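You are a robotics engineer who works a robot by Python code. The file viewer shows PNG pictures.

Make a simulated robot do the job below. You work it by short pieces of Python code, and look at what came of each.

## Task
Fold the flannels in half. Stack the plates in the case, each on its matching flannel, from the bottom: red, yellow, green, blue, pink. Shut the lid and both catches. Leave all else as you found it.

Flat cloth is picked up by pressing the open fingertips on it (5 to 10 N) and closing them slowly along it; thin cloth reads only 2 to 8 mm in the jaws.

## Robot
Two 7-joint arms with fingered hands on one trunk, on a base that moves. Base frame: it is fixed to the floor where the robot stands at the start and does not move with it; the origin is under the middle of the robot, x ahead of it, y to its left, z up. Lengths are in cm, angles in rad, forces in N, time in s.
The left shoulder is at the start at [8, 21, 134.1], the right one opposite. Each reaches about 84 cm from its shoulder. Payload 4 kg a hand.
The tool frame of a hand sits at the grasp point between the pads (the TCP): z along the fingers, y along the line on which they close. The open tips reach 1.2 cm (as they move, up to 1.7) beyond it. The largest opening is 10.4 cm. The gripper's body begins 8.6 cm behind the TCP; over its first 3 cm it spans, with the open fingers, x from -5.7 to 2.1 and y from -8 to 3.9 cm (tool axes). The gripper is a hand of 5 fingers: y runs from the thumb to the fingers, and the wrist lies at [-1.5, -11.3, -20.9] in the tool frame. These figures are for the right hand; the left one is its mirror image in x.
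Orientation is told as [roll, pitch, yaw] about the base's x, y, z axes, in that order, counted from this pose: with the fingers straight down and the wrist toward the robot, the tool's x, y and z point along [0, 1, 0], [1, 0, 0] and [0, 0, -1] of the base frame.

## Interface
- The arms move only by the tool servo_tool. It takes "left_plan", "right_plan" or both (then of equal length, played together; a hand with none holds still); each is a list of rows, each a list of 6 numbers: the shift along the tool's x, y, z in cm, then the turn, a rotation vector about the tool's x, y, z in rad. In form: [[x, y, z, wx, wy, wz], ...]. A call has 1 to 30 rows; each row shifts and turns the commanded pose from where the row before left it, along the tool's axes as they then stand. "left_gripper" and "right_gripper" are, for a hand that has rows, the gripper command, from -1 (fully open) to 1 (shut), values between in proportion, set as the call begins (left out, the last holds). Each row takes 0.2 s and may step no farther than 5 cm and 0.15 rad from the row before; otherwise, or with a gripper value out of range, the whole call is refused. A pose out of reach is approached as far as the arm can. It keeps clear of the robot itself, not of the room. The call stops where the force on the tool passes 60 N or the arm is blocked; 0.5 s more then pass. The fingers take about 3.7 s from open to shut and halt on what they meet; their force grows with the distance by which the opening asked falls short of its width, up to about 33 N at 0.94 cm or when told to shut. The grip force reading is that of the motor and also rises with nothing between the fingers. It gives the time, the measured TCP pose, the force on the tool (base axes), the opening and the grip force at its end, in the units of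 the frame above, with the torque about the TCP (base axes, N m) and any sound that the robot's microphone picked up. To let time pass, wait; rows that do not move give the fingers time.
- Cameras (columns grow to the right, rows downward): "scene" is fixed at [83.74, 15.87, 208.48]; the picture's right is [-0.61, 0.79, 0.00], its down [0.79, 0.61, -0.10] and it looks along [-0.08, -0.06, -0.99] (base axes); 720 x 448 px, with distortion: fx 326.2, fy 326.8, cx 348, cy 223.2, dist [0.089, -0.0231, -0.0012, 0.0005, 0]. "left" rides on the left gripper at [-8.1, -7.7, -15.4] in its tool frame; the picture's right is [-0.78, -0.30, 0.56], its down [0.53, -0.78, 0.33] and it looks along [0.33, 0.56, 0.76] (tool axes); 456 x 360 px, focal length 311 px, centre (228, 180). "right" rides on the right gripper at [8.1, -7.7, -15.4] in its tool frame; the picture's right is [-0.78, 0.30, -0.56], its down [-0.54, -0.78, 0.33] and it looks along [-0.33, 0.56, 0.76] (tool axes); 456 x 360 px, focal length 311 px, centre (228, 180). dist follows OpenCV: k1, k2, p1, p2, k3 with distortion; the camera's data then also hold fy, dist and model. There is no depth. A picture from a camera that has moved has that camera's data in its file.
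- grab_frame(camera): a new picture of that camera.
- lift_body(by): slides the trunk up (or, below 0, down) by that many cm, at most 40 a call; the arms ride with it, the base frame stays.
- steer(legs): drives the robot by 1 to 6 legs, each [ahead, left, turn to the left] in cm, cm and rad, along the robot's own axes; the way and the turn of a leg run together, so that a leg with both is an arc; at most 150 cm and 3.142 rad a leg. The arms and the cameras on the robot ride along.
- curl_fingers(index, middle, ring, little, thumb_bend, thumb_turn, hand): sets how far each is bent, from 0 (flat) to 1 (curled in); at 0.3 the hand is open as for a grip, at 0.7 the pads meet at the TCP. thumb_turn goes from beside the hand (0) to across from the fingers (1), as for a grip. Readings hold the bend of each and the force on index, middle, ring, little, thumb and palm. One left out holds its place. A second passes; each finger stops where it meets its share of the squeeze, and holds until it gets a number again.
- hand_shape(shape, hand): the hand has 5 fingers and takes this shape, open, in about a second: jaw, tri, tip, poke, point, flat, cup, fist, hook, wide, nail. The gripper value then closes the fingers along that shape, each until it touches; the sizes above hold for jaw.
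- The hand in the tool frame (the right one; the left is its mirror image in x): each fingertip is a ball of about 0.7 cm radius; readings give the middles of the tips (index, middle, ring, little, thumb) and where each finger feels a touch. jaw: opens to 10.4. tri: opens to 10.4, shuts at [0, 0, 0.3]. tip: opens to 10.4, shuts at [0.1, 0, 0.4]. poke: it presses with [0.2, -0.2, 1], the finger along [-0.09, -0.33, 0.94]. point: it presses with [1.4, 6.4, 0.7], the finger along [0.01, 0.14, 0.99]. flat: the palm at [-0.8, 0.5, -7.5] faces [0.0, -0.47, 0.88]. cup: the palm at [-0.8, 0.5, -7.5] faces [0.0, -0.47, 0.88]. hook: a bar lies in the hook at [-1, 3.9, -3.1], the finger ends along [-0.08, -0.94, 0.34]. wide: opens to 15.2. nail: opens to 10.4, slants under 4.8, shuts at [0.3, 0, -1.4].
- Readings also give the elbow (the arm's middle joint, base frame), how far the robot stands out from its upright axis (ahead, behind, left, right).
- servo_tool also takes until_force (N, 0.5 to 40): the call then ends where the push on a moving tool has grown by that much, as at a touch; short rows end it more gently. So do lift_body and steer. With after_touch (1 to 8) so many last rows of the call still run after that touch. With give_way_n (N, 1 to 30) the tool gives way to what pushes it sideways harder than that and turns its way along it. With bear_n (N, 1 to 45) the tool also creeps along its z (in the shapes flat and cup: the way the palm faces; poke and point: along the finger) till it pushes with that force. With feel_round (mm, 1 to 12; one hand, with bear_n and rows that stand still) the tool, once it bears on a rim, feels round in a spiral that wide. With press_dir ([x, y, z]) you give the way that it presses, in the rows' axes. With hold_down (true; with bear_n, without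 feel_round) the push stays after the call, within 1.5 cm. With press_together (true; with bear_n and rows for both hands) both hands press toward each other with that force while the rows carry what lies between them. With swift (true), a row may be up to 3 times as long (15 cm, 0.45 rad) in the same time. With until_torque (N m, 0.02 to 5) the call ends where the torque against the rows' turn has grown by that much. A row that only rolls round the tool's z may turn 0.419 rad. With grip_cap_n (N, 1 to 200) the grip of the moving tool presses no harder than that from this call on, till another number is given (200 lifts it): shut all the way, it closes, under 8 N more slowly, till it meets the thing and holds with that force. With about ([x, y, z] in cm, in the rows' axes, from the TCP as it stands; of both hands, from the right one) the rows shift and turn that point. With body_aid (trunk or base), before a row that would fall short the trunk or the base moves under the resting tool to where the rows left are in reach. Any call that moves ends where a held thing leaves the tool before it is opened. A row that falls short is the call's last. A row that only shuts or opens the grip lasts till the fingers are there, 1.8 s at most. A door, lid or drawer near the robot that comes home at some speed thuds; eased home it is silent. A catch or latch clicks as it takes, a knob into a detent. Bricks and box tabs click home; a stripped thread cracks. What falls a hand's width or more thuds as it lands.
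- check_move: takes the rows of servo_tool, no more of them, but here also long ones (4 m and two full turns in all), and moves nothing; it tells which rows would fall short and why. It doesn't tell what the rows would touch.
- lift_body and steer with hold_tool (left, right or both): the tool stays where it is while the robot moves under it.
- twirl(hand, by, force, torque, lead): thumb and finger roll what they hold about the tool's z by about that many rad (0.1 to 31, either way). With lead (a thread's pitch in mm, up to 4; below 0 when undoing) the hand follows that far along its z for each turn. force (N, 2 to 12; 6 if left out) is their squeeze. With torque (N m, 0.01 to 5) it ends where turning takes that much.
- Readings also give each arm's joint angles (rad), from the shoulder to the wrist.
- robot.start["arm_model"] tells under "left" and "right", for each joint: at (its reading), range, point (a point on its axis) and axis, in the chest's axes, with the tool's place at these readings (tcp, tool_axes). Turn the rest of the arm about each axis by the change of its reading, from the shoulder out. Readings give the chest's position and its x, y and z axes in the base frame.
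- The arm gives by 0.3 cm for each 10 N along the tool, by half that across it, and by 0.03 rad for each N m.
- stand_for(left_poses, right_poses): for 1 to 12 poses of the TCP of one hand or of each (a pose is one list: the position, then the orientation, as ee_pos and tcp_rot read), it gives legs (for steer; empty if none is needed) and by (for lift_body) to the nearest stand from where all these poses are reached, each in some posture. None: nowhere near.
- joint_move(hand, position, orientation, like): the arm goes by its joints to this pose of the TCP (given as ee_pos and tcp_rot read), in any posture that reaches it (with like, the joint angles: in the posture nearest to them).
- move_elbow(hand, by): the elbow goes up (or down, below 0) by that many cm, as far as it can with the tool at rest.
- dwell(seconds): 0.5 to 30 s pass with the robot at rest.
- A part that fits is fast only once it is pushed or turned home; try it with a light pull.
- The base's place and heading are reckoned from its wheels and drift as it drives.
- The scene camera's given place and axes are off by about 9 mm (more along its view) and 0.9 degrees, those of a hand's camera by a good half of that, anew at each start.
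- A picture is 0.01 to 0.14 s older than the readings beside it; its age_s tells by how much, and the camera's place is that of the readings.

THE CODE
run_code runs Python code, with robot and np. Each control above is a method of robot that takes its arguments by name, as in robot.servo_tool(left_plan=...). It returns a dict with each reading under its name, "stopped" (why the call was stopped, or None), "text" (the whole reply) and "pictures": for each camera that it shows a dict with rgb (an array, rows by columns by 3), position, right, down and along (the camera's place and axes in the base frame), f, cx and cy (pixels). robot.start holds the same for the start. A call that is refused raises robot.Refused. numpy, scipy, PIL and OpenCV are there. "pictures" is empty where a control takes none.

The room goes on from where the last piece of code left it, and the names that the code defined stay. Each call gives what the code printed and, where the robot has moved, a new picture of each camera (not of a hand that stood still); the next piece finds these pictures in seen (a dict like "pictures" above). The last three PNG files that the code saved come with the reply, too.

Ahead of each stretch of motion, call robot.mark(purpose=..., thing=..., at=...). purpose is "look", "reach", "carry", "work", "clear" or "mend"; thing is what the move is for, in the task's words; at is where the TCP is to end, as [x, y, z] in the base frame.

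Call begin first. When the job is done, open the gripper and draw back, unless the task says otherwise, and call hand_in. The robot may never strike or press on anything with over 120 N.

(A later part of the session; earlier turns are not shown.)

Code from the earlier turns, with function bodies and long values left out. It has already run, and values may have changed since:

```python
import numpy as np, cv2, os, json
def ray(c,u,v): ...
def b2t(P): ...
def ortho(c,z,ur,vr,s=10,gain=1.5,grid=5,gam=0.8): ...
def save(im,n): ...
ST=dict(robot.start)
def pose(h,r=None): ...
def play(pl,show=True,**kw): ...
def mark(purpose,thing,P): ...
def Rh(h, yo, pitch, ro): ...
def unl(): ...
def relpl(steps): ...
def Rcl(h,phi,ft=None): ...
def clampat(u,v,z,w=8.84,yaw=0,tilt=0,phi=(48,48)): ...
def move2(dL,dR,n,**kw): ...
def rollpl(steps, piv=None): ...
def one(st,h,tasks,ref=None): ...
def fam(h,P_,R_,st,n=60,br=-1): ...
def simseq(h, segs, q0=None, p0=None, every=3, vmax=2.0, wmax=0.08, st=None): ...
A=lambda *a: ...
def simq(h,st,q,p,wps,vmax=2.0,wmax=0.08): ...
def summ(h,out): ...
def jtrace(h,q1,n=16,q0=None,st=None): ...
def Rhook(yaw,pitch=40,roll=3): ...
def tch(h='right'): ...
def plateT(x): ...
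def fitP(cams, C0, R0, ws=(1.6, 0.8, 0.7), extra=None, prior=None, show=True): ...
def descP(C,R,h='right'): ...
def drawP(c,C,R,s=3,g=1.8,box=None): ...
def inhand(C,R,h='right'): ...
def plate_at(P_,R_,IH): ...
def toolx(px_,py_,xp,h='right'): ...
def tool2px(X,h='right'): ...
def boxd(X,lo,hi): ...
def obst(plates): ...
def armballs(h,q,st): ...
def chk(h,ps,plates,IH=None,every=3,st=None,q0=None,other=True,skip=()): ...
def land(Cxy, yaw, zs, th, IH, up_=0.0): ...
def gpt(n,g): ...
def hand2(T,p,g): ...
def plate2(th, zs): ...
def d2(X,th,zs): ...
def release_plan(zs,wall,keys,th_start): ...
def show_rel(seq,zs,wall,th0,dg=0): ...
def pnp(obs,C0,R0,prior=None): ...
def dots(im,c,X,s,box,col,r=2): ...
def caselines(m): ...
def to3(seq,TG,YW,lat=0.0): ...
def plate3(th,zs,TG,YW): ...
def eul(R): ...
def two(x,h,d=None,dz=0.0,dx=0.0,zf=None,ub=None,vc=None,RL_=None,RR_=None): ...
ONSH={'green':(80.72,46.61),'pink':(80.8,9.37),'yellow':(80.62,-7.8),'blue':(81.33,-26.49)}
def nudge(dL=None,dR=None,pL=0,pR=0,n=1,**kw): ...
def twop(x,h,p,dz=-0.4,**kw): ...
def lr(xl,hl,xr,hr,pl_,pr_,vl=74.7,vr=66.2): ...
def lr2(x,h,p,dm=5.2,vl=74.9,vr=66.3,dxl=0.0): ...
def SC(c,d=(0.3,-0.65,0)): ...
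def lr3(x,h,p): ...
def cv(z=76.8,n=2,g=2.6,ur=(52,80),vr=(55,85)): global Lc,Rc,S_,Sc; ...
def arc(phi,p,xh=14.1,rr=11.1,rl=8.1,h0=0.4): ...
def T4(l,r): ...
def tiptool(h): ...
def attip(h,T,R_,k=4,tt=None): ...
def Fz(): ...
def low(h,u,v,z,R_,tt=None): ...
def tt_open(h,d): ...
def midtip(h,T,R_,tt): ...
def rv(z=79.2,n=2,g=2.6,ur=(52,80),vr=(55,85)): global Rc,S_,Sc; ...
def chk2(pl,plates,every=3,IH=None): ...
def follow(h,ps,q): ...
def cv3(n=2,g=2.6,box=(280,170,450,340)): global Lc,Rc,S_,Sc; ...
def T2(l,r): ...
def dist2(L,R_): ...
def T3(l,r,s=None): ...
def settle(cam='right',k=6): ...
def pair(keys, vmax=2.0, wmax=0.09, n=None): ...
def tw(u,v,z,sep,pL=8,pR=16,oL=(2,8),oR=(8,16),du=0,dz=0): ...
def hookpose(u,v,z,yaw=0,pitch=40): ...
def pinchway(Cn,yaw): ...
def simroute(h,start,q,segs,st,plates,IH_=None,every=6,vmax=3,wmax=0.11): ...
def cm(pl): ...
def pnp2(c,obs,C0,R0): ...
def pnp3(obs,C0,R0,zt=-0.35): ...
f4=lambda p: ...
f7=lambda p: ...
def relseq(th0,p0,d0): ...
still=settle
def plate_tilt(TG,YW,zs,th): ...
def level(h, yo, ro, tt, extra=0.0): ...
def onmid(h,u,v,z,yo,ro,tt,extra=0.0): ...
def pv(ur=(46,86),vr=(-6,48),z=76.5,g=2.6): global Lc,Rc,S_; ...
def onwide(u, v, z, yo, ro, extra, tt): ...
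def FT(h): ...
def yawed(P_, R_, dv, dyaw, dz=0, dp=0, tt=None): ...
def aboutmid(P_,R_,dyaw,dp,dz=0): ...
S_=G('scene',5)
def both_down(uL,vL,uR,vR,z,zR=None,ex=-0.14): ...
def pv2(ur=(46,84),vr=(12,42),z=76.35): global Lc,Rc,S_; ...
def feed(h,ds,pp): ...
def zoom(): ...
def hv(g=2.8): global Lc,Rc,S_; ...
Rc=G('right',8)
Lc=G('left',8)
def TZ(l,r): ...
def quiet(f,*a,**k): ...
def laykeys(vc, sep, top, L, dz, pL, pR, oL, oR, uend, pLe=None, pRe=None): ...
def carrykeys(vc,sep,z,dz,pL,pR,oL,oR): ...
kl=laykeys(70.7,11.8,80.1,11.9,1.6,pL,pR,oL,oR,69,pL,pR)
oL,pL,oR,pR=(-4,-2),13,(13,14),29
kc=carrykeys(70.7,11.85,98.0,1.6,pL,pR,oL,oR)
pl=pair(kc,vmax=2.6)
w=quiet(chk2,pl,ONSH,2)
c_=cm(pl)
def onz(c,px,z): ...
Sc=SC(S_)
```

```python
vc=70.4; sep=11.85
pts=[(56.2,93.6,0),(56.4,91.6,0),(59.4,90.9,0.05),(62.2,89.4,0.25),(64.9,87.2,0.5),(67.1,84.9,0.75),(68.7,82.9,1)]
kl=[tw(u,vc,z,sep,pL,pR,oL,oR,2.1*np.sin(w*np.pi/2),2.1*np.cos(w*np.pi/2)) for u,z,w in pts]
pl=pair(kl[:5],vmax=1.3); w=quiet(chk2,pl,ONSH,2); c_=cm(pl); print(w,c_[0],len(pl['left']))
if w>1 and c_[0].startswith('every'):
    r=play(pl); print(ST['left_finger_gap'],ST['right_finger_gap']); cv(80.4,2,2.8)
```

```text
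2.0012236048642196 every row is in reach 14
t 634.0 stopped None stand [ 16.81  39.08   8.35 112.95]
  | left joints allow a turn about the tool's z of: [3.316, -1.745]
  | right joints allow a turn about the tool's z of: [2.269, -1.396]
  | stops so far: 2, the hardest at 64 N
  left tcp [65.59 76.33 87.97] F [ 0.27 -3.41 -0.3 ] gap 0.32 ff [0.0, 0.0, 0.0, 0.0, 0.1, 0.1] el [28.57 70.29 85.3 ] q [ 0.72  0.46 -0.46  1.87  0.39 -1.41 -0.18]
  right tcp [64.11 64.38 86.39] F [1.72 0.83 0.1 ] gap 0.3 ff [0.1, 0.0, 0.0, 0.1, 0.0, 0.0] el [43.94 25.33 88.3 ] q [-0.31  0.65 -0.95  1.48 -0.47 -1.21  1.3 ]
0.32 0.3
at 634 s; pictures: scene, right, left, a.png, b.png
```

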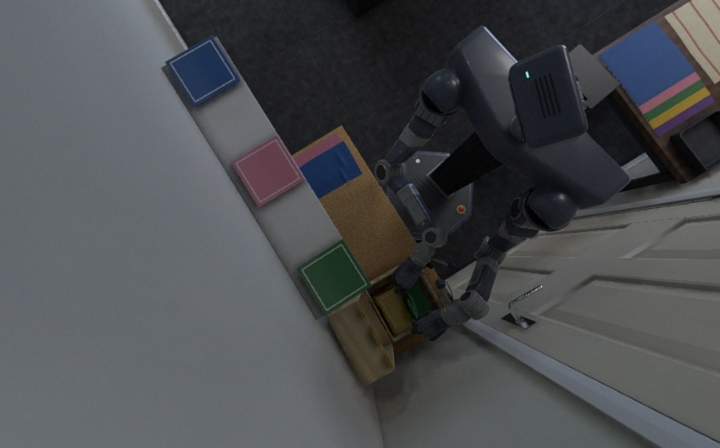

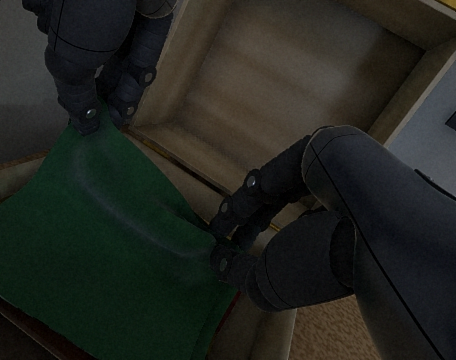

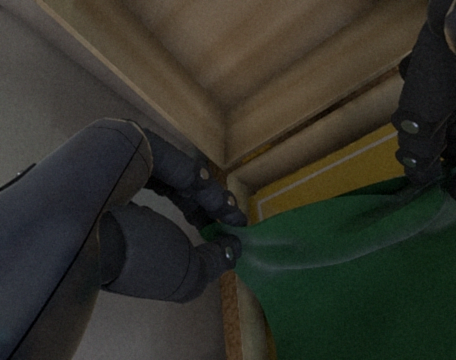

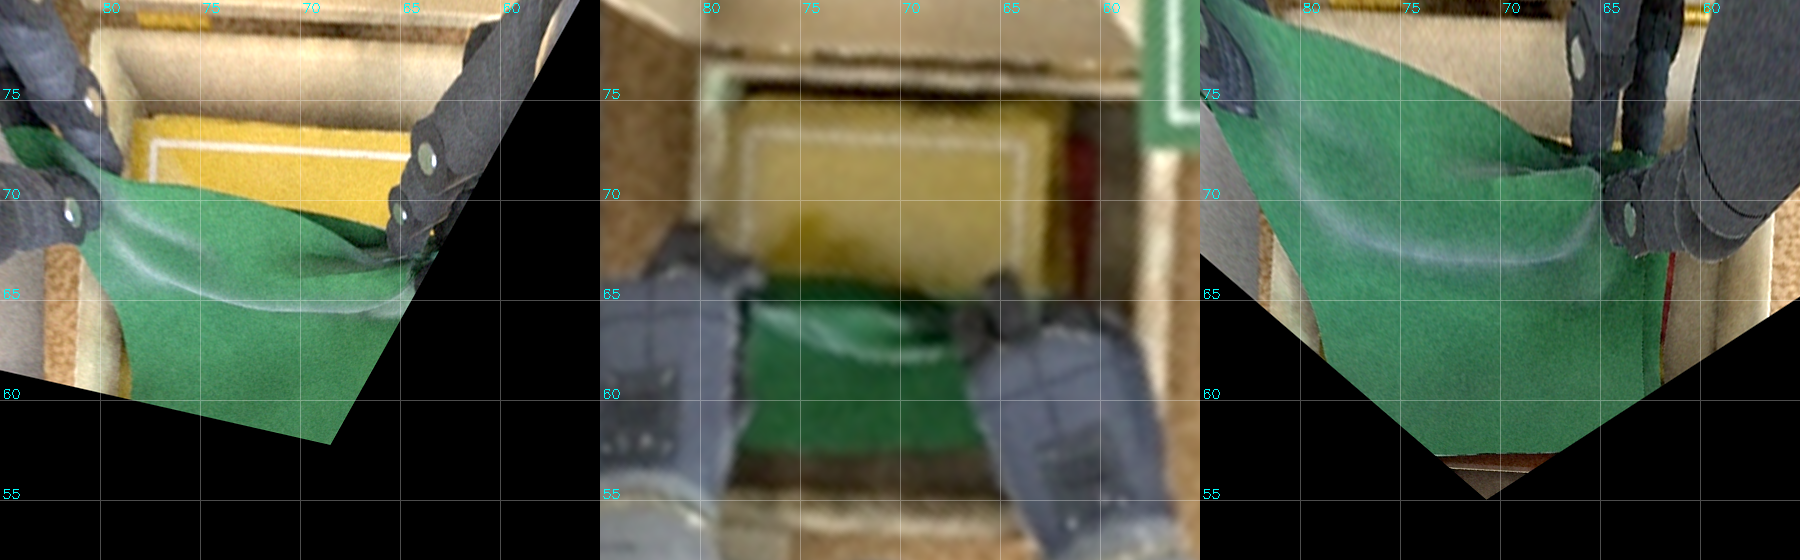

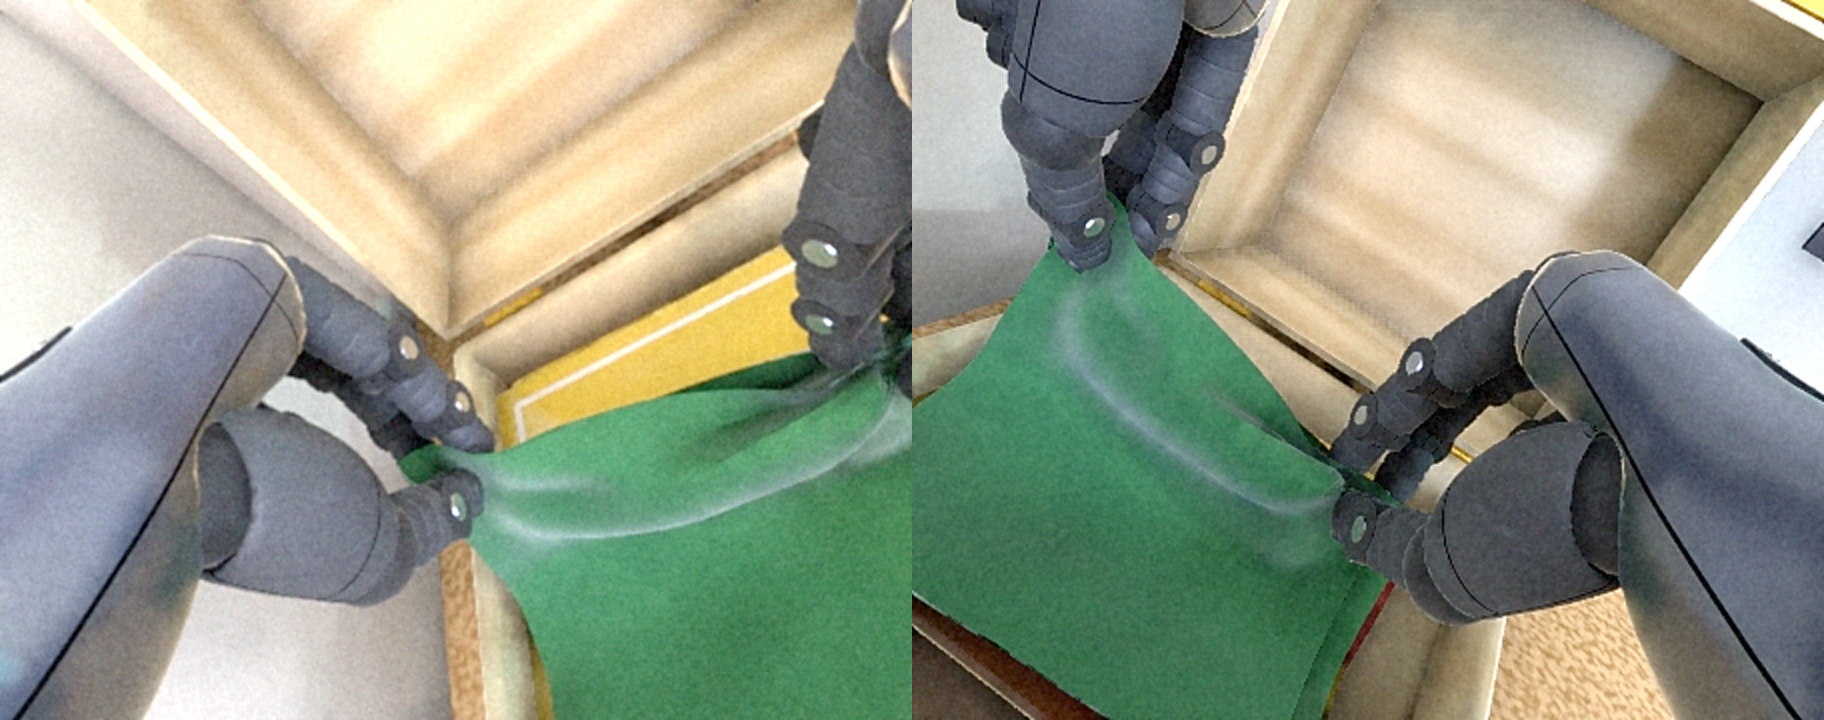

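```python
pts=[(67.2,85.0,0.75),(69.0,82.9,1)]
kl=[tw(u,vc,z,sep,pL,pR,oL,oR,2.1*np.sin(w*np.pi/2),2.1*np.cos(w*np.pi/2)) for u,z,w in pts]
pl=pair(kl,vmax=1.2); w=quiet(chk2,pl,ONSH,2); c_=cm(pl); print(w,c_[0],len(pl['left']))
if w>1 and c_[0].startswith('every'):
    r=play(pl); print(ST['left_finger_gap'],ST['right_finger_gap']); cv(80.4,2,2.8)
```

```text
1.7433003511965453 every row is in reach 8
t 636.1 stopped None stand [ 16.81  39.08   8.35 112.95]
  | left joints allow a turn about the tool's z of: [2.967, -2.269]
  | right joints allow a turn about the tool's z of: [2.269, -1.222]
  | stops so far: 2, the hardest at 64 N
  left tcp [70.07 76.29 82.94] F [ 1.46 -3.19 -0.4 ] gap 0.32 ff [0.1, 0.0, 0.0, 0.0, 0.1, 0.0] el [29.   69.71 85.2 ] q [ 0.66  0.45 -0.48  1.66  0.35 -1.18 -0.19]
  right tcp [67.96 64.49 82.87] F [0.32 0.01 0.2 ] gap 0.3 ff [0.1, 0.1, 0.0, 0.0, 0.0, 0.0] el [44.21 24.9  88.4 ] q [-0.28  0.65 -0.93  1.33 -0.47 -1.04  1.34]
0.32 0.3
at 636 s; pictures: scene, right, left, a.png, b.png
```

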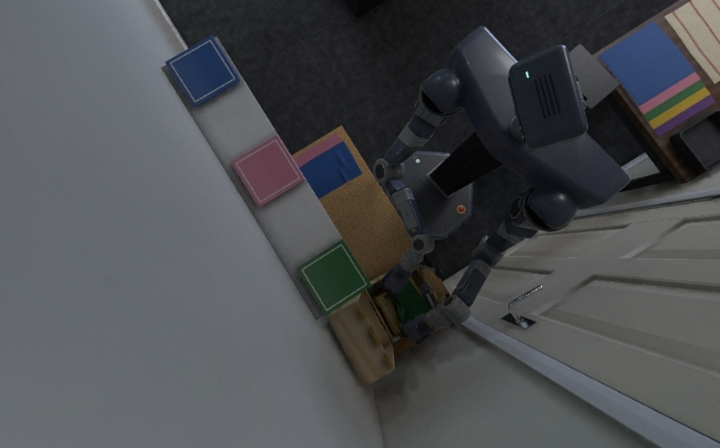

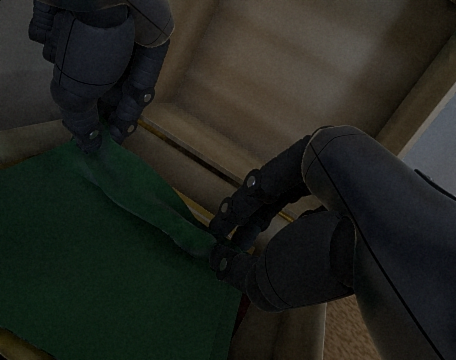

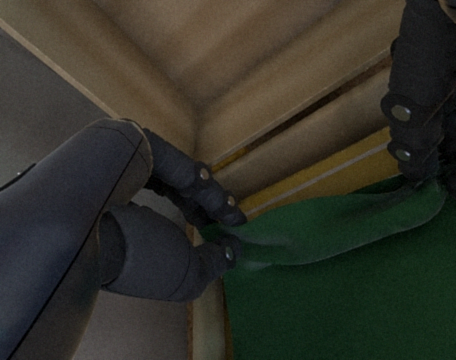

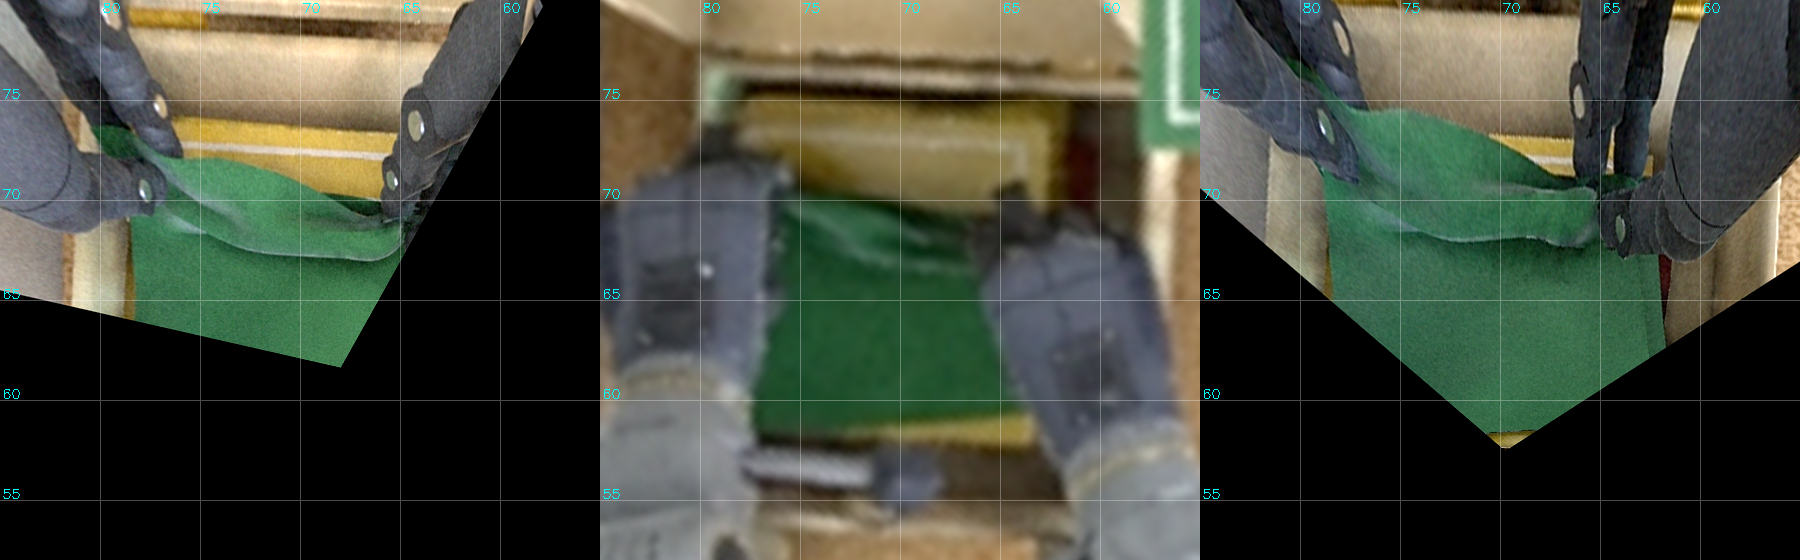

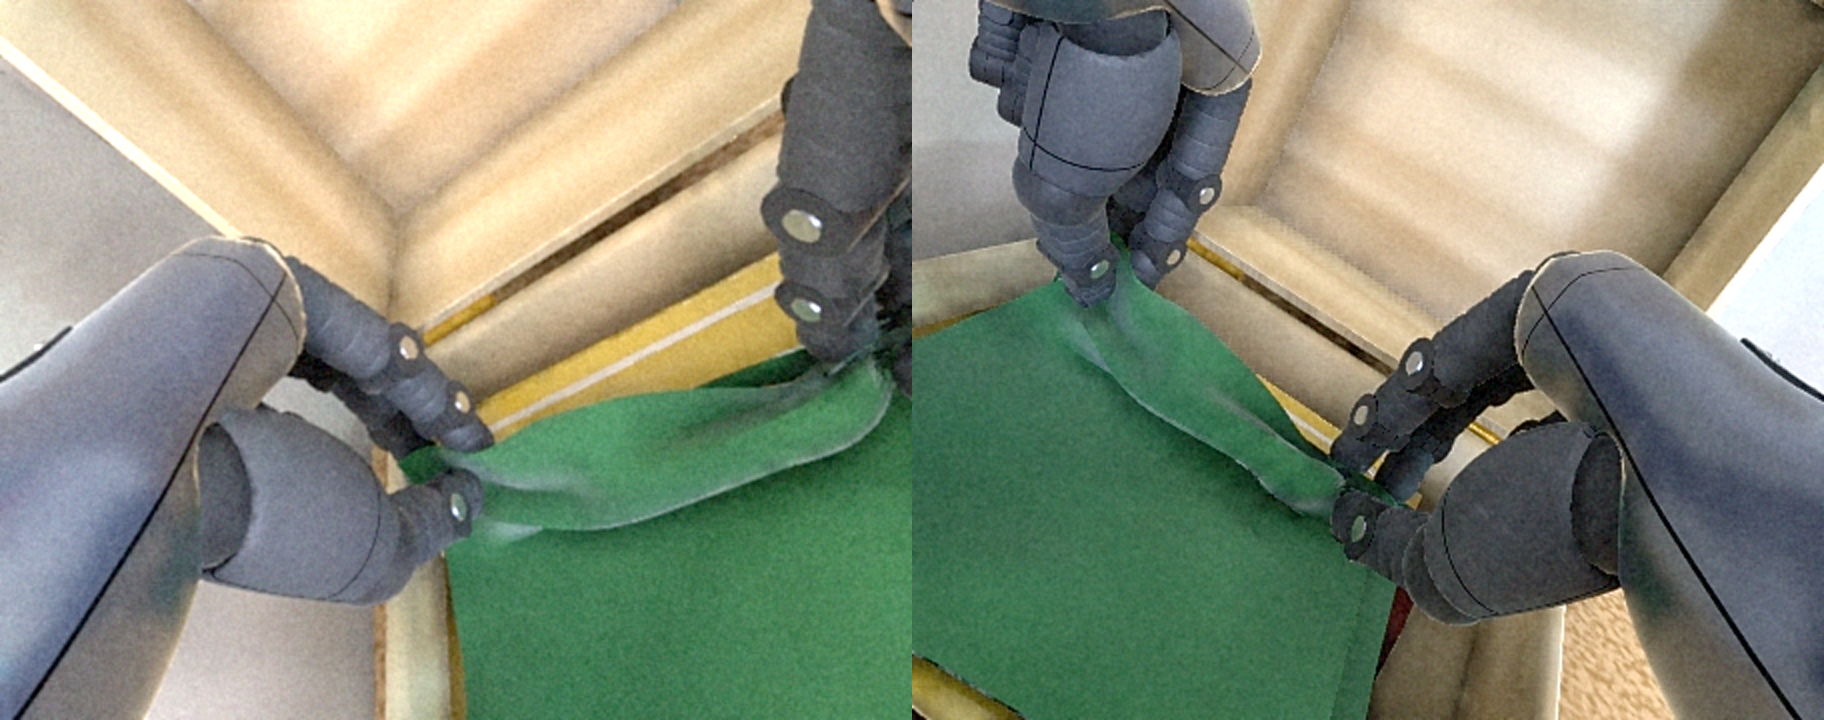

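```python
PL,RL=pose('left'); PR,RR=pose('right')
k=((PL+A(0.9,0.15,0.2),Rh('left',-3,11,-2)),(PR+A(-0.1,0,0.2),Rh('right',14,21,15)))
pl=pair([k],vmax=0.6,wmax=0.04); print(chk2(pl,ONSH,9),np.linalg.norm(k[0][0]-k[1][0]),np.linalg.norm(PL-PR)); c_=cm(pl); print(c_[0])
```

```text
0  l [70.1 76.3 83. ] q[ 0.6  0.5 -0.5  1.6  0.3 -1.2 -0.2] 1.8 cL#8 r [67.9 64.5 82.9] q[-0.3  0.7 -0.9  1.3 -0.4 -1.   1.3] 4.2 cR#8 | apart 3.2
 5  l [71.  76.4 83.1] q[ 0.6  0.5 -0.5  1.6  0.4 -1.2 -0.2] 1.8 cL#8 r [67.9 64.5 83.1] q[-0.3  0.7 -0.9  1.3 -0.2 -1.1  1.2] 4.3 cR#8 | apart 2.9
1.770331053093407 12.347909728241737 11.986667593622489
every row is in reach
at 636 s; pictures: scene
```

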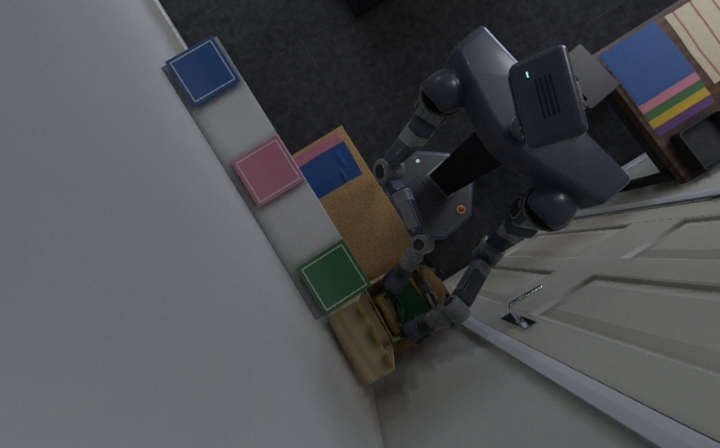

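```python
k=((PL+A(0.9,-0.05,0.25),Rh('left',-2,10,-2)),(PR+A(-0.1,0,0.3),Rh('right',14,13,16)))
pl=pair([k],vmax=0.6,wmax=0.06); w=chk2(pl,ONSH,9); c_=cm(pl); print(c_[0],np.linalg.norm(k[0][0]-k[1][0]))
if w>1.2 and c_[0].startswith('every'):
    r=play(pl); print(ST['left_finger_gap'],ST['right_finger_gap']); cv(80.4,2,2.8)
```

```text
0  l [70.1 76.3 83. ] q[ 0.6  0.5 -0.5  1.6  0.3 -1.2 -0.2] 1.8 cL#8 r [68.  64.5 82.9] q[-0.3  0.7 -0.9  1.3 -0.4 -1.   1.3] 4.2 cR#8 | apart 3.0
 4  l [70.8 76.3 83.1] q[ 0.6  0.5 -0.5  1.6  0.4 -1.2 -0.2] 1.9 cL#8 r [67.9 64.5 83.1] q[-0.3  0.7 -0.8  1.3 -0.1 -1.1  1.2] 4.3 cR#8 | apart 1.5
 5  l [70.9 76.2 83.2] q[ 0.6  0.5 -0.5  1.6  0.4 -1.2 -0.2] 2.0 cL#8 r [67.9 64.5 83.1] q[-0.3  0.8 -0.8  1.3 -0.1 -1.1  1.1] 4.3 cR#8 | apart 1.2
 6  l [71.  76.2 83.2] q[ 0.6  0.5 -0.5  1.6  0.4 -1.2 -0.2] 2.0 cL#8 r [67.9 64.5 83.2] q[-0.3  0.8 -0.8  1.3 -0.  -1.1  1.1] 4.3 cR#8 | apart 1.1
every row is in reach 12.154298335063789
at 636 s; pictures: scene
```

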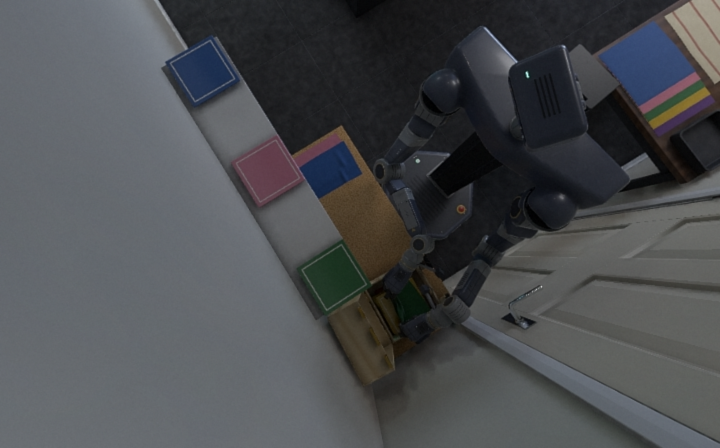

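```python
k=((PL+A(0.9,-0.05,0.25),Rh('left',-2,10,-2)),(PR+A(-0.1,0,0.3),Rh('right',14,16,16)))
pl=pair([k],vmax=0.6,wmax=0.06); w=quiet(chk2,pl,ONSH,9); c_=cm(pl); print(w,c_[0],np.linalg.norm(k[0][0]-k[1][0]))
if w>1.2 and c_[0].startswith('every'):
    r=play(pl); print(ST['left_finger_gap'],ST['right_finger_gap']); cv(80.4,2,2.8)
```

```text
1.7800218815243367 every row is in reach 12.154298335063789
t 637.6 stopped None stand [ 16.81  39.08   8.35 112.9 ]
  | left joints allow a turn about the tool's z of: [2.793, -2.443]
  | right joints allow a turn about the tool's z of: [1.745, -2.443]
  | stops so far: 2, the hardest at 64 N
  left tcp [71.04 76.25 83.16] F [ 0.75 -2.39 -0.2 ] gap 0.32 ff [0.1, 0.1, 0.0, 0.0, 0.0, 0.0] el [30.92 71.16 86.2 ] q [ 0.64  0.54 -0.48  1.59  0.4  -1.24 -0.2 ]
  right tcp [67.89 64.56 83.26] F [ 0.49  0.71 -0.1 ] gap 0.3 ff [0.1, 0.1, 0.1, 0.0, 0.0, 0.0] el [46.37 25.7  90.2 ] q [-0.27  0.75 -0.87  1.32 -0.12 -1.12  1.17]
0.32 0.3
at 638 s; pictures: scene, right, left, a.png, b.png
```

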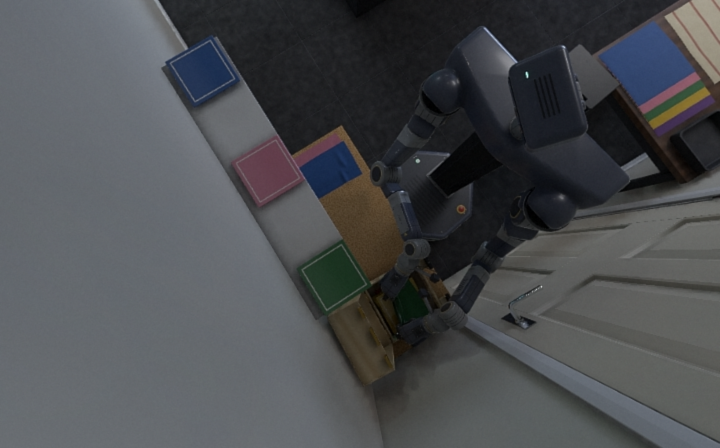

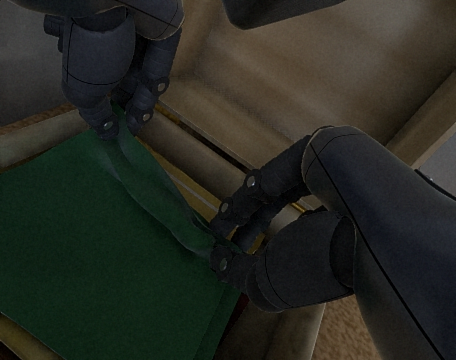

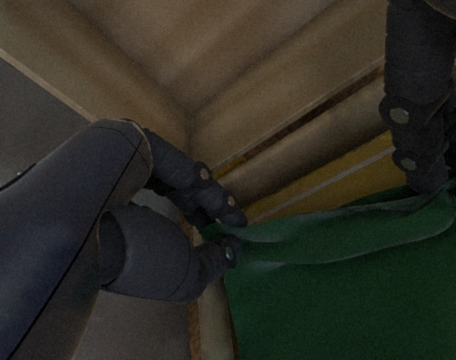

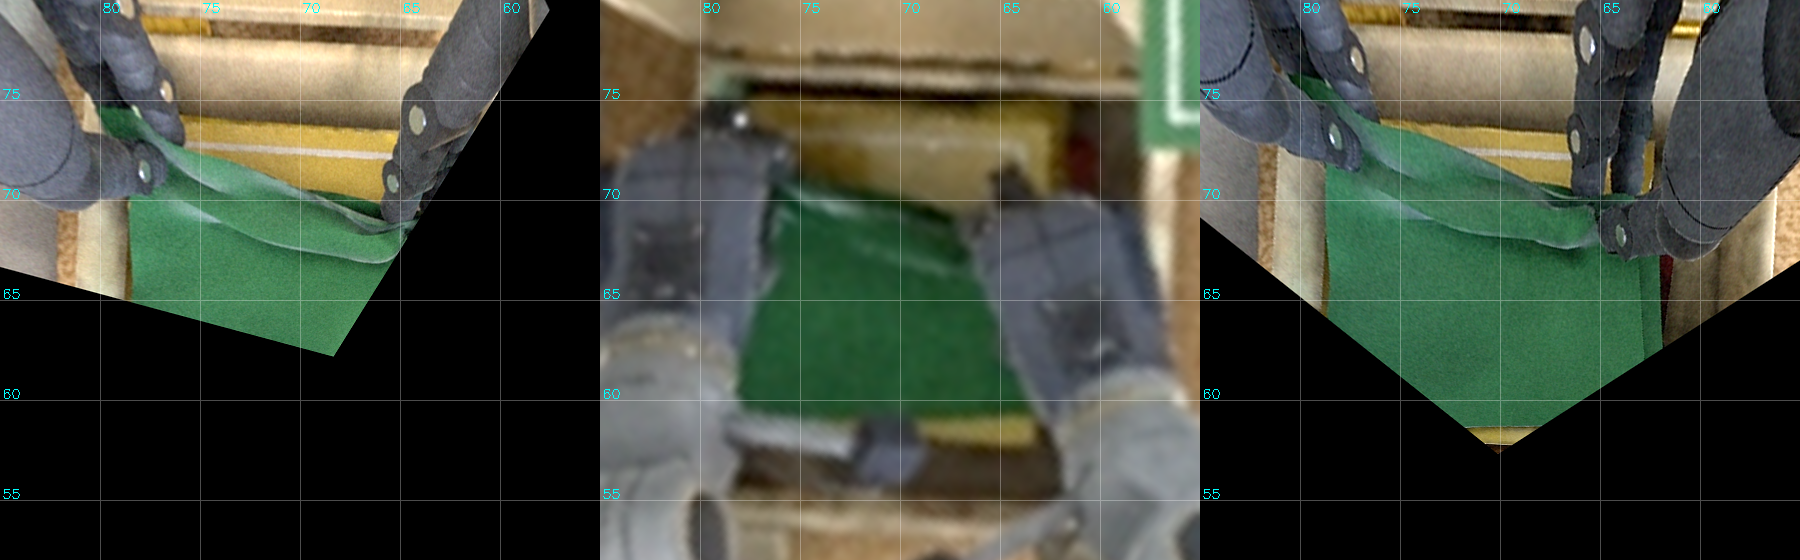

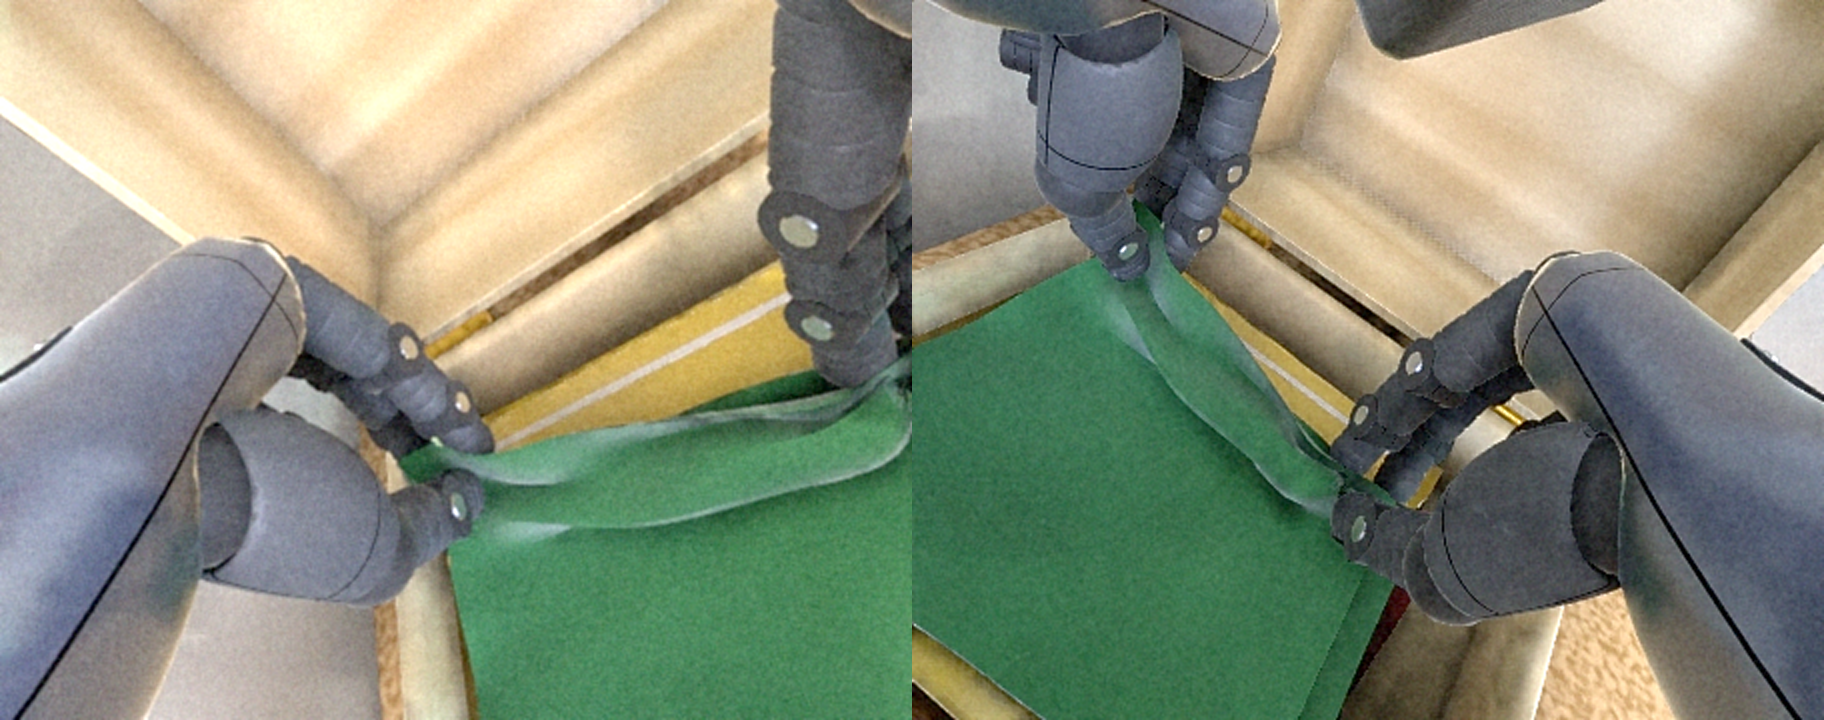

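```python
mark('clear','green flannel',A(70.5,64.5,87))
PR,RR=pose('right')
pl={'right':[(PR+A(du,0,dz),RR) for du,dz in ((0.0,0),(0.3,-0.1),(1.0,-0.3),(1.9,-0.5),(2.8,-0.5),(3.2,0.2),(3.1,1.5),(2.8,2.5))]}
w=quiet(chk2,pl,ONSH,9); c_=cm(pl); print(w,c_[0])
if w>1.0 and c_[0].startswith('every'):
    r=play(pl,right_gripper=0.55,grip_cap_n=200); cv(80.4,2,2.8)
```

```text
-0.7901326204439498 every row is in reach
at 638 s; pictures: scene
```

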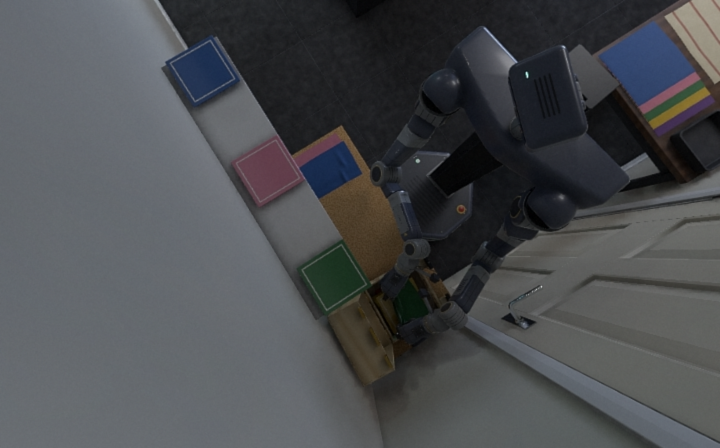

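```python
pl={'right':[(PR+A(du,0,dz),Rh('right',14,p,16)) for du,dz,p in ((0.0,0,16.2),(0.3,-0.1,17.5),(1.0,-0.2,20),(1.9,-0.3,23.5),(2.8,-0.3,27),(3.2,0.3,29),(3.1,1.5,30),(2.6,2.5,30))]}
w=chk2(pl,ONSH,9); c_=cm(pl); print(w,c_[0])
if w>1.0 and c_[0].startswith('every'):
    r=play(pl,right_gripper=0.55,grip_cap_n=200); cv(80.4,2,2.8)
```

```text
0  r [67.9 64.6 83.3] q[-0.3  0.8 -0.9  1.3 -0.1 -1.1  1.2] 4.4 cR#8 | apart 1.9
 7  r [70.5 64.6 85.8] q[-0.2  0.7 -0.9  1.3 -0.4 -1.   1.3] 3.9 lidlo#6 | apart 2.6
1.8518803088379148 every row is in reach
t 639.7 stopped None stand [ 16.81  39.08   8.35 112.9 ]
  | right joints allow a turn about the tool's z of: [2.269, -1.222]
  | stops so far: 2, the hardest at 64 N
  right tcp [70.45 64.5  85.67] F [ 1.11 -0.13 -0.9 ] gap 2.28 ff [0.0, 0.1, 0.0, 0.0, 0.0, 0.1] el [45.48 24.63 89.2 ] q [-0.23  0.7  -0.9   1.34 -0.38 -0.97  1.26]
at 640 s; pictures: scene, right, a.png, b.png
```

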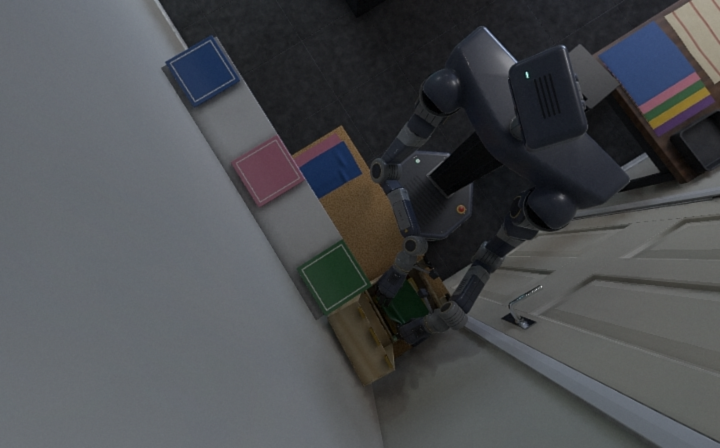

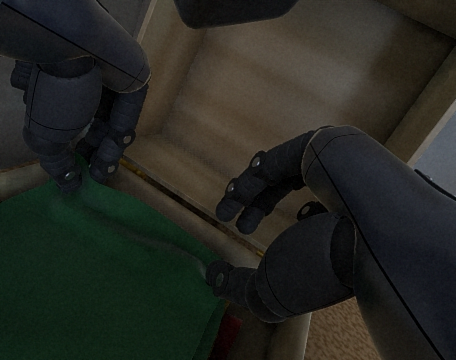

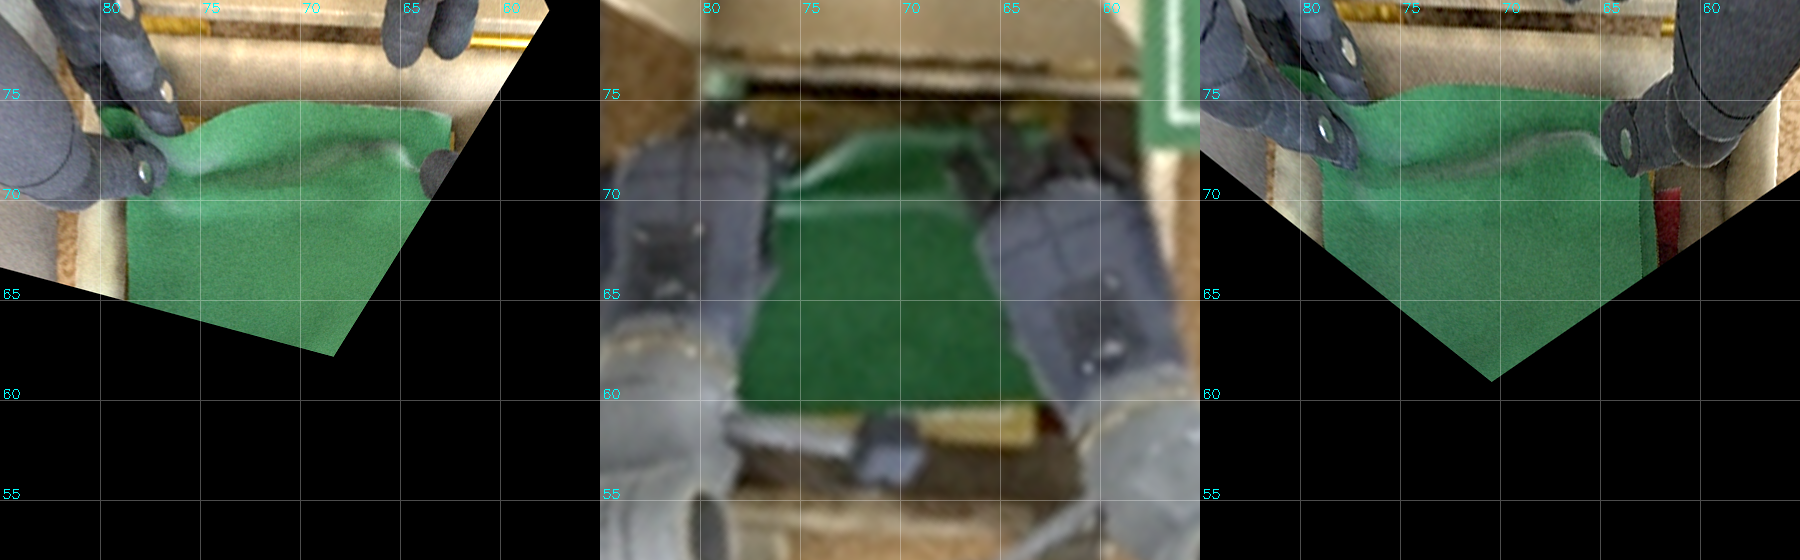

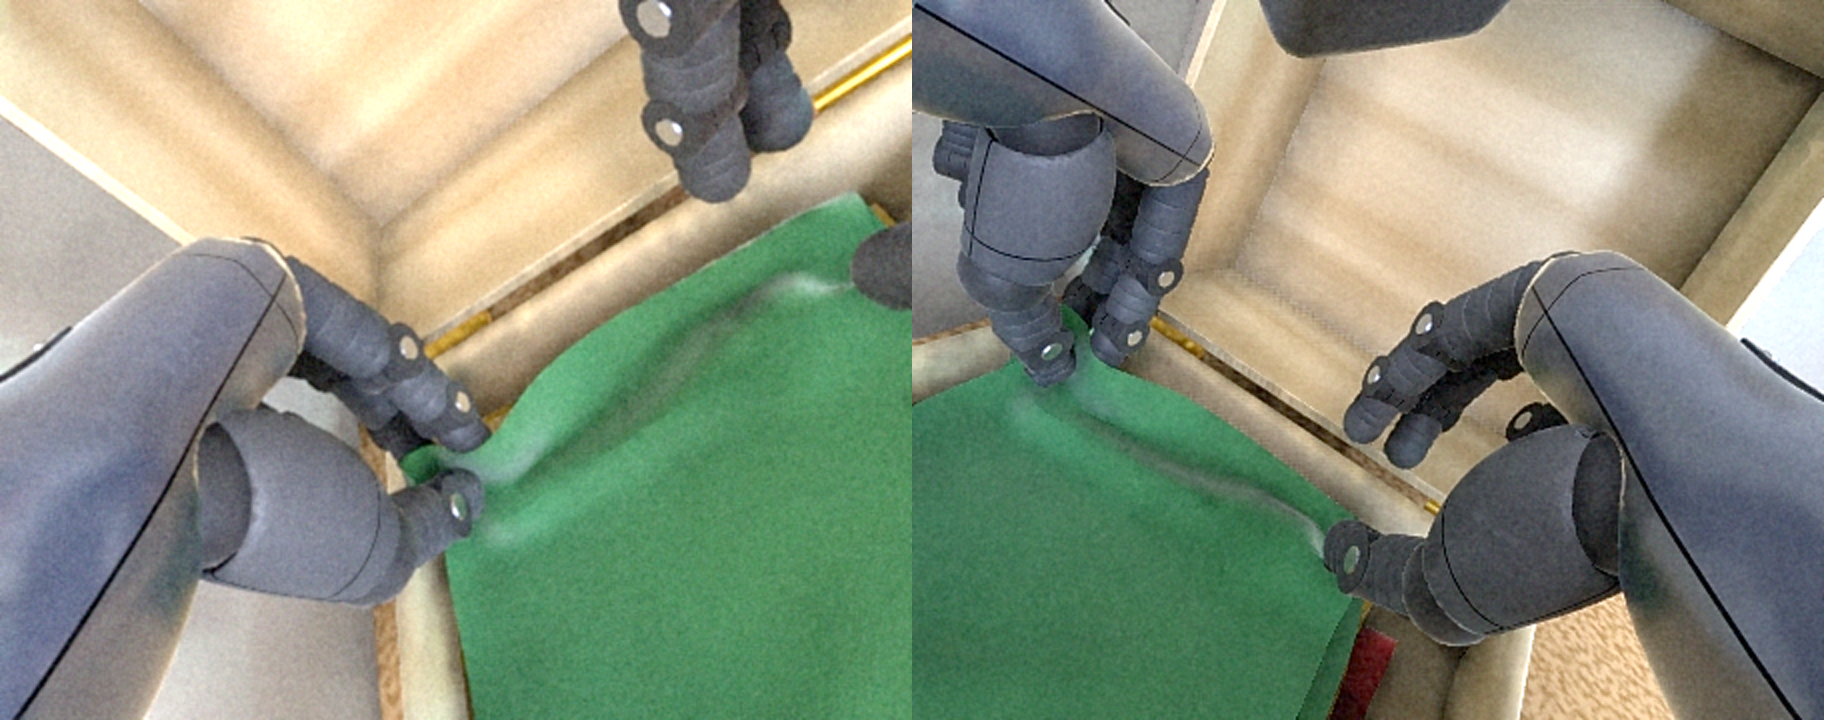

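```python
PL,RL=pose('left'); PR,RR=pose('right')
mark('clear','green flannel',A(51,76.3,93))
pl={'left':[(PL+A(du,0,dz),RL) for du,dz in ((0.0,0),(0.2,0),(0.6,0),(0.8,0.3),(0.6,1.5),(0.0,3))],'right':[(PR+A(-0.5*i,-0.5*i,0.6*i),RR) for i in range(1,7)]}
w=quiet(chk2,pl,ONSH,9); c_=cm(pl); print(w,c_[0])
if w>1.0 and c_[0].startswith('every'):
    r=play(pl,left_gripper=0.55,grip_cap_n=200); cv(80.4,2,2.8)
print(ONSH)
```

```text
1.2763342019815562 every row is in reach
t 641.5 stopped None stand [ 16.81  39.08   8.35 112.91]
  | left joints allow a turn about the tool's z of: [2.793, -2.269]
  | right joints allow a turn about the tool's z of: [2.443, -1.222]
  | stops so far: 2, the hardest at 64 N
  left tcp [71.06 76.24 86.19] F [ 0.39 -1.98 -1.5 ] gap 2.49 ff [0.0, 0.0, 0.0, 0.1, 0.0, 0.1] el [32.24 72.19 87.1 ] q [ 0.62  0.6  -0.46  1.62  0.41 -1.33 -0.16]
  right tcp [67.46 61.48 89.24] F [1.57 0.35 0.2 ] gap 2.28 ff [0.0, 0.1, 0.0, 0.0, 0.0, 0.0] el [44.56 22.79 88.2 ] q [-0.15  0.65 -0.93  1.58 -0.35 -1.12  1.15]
{'green': (80.72, 46.61), 'pink': (80.8, 9.37), 'blue': (81.33, -26.49)}
at 641 s; pictures: scene, right, left, a.png, b.png
```

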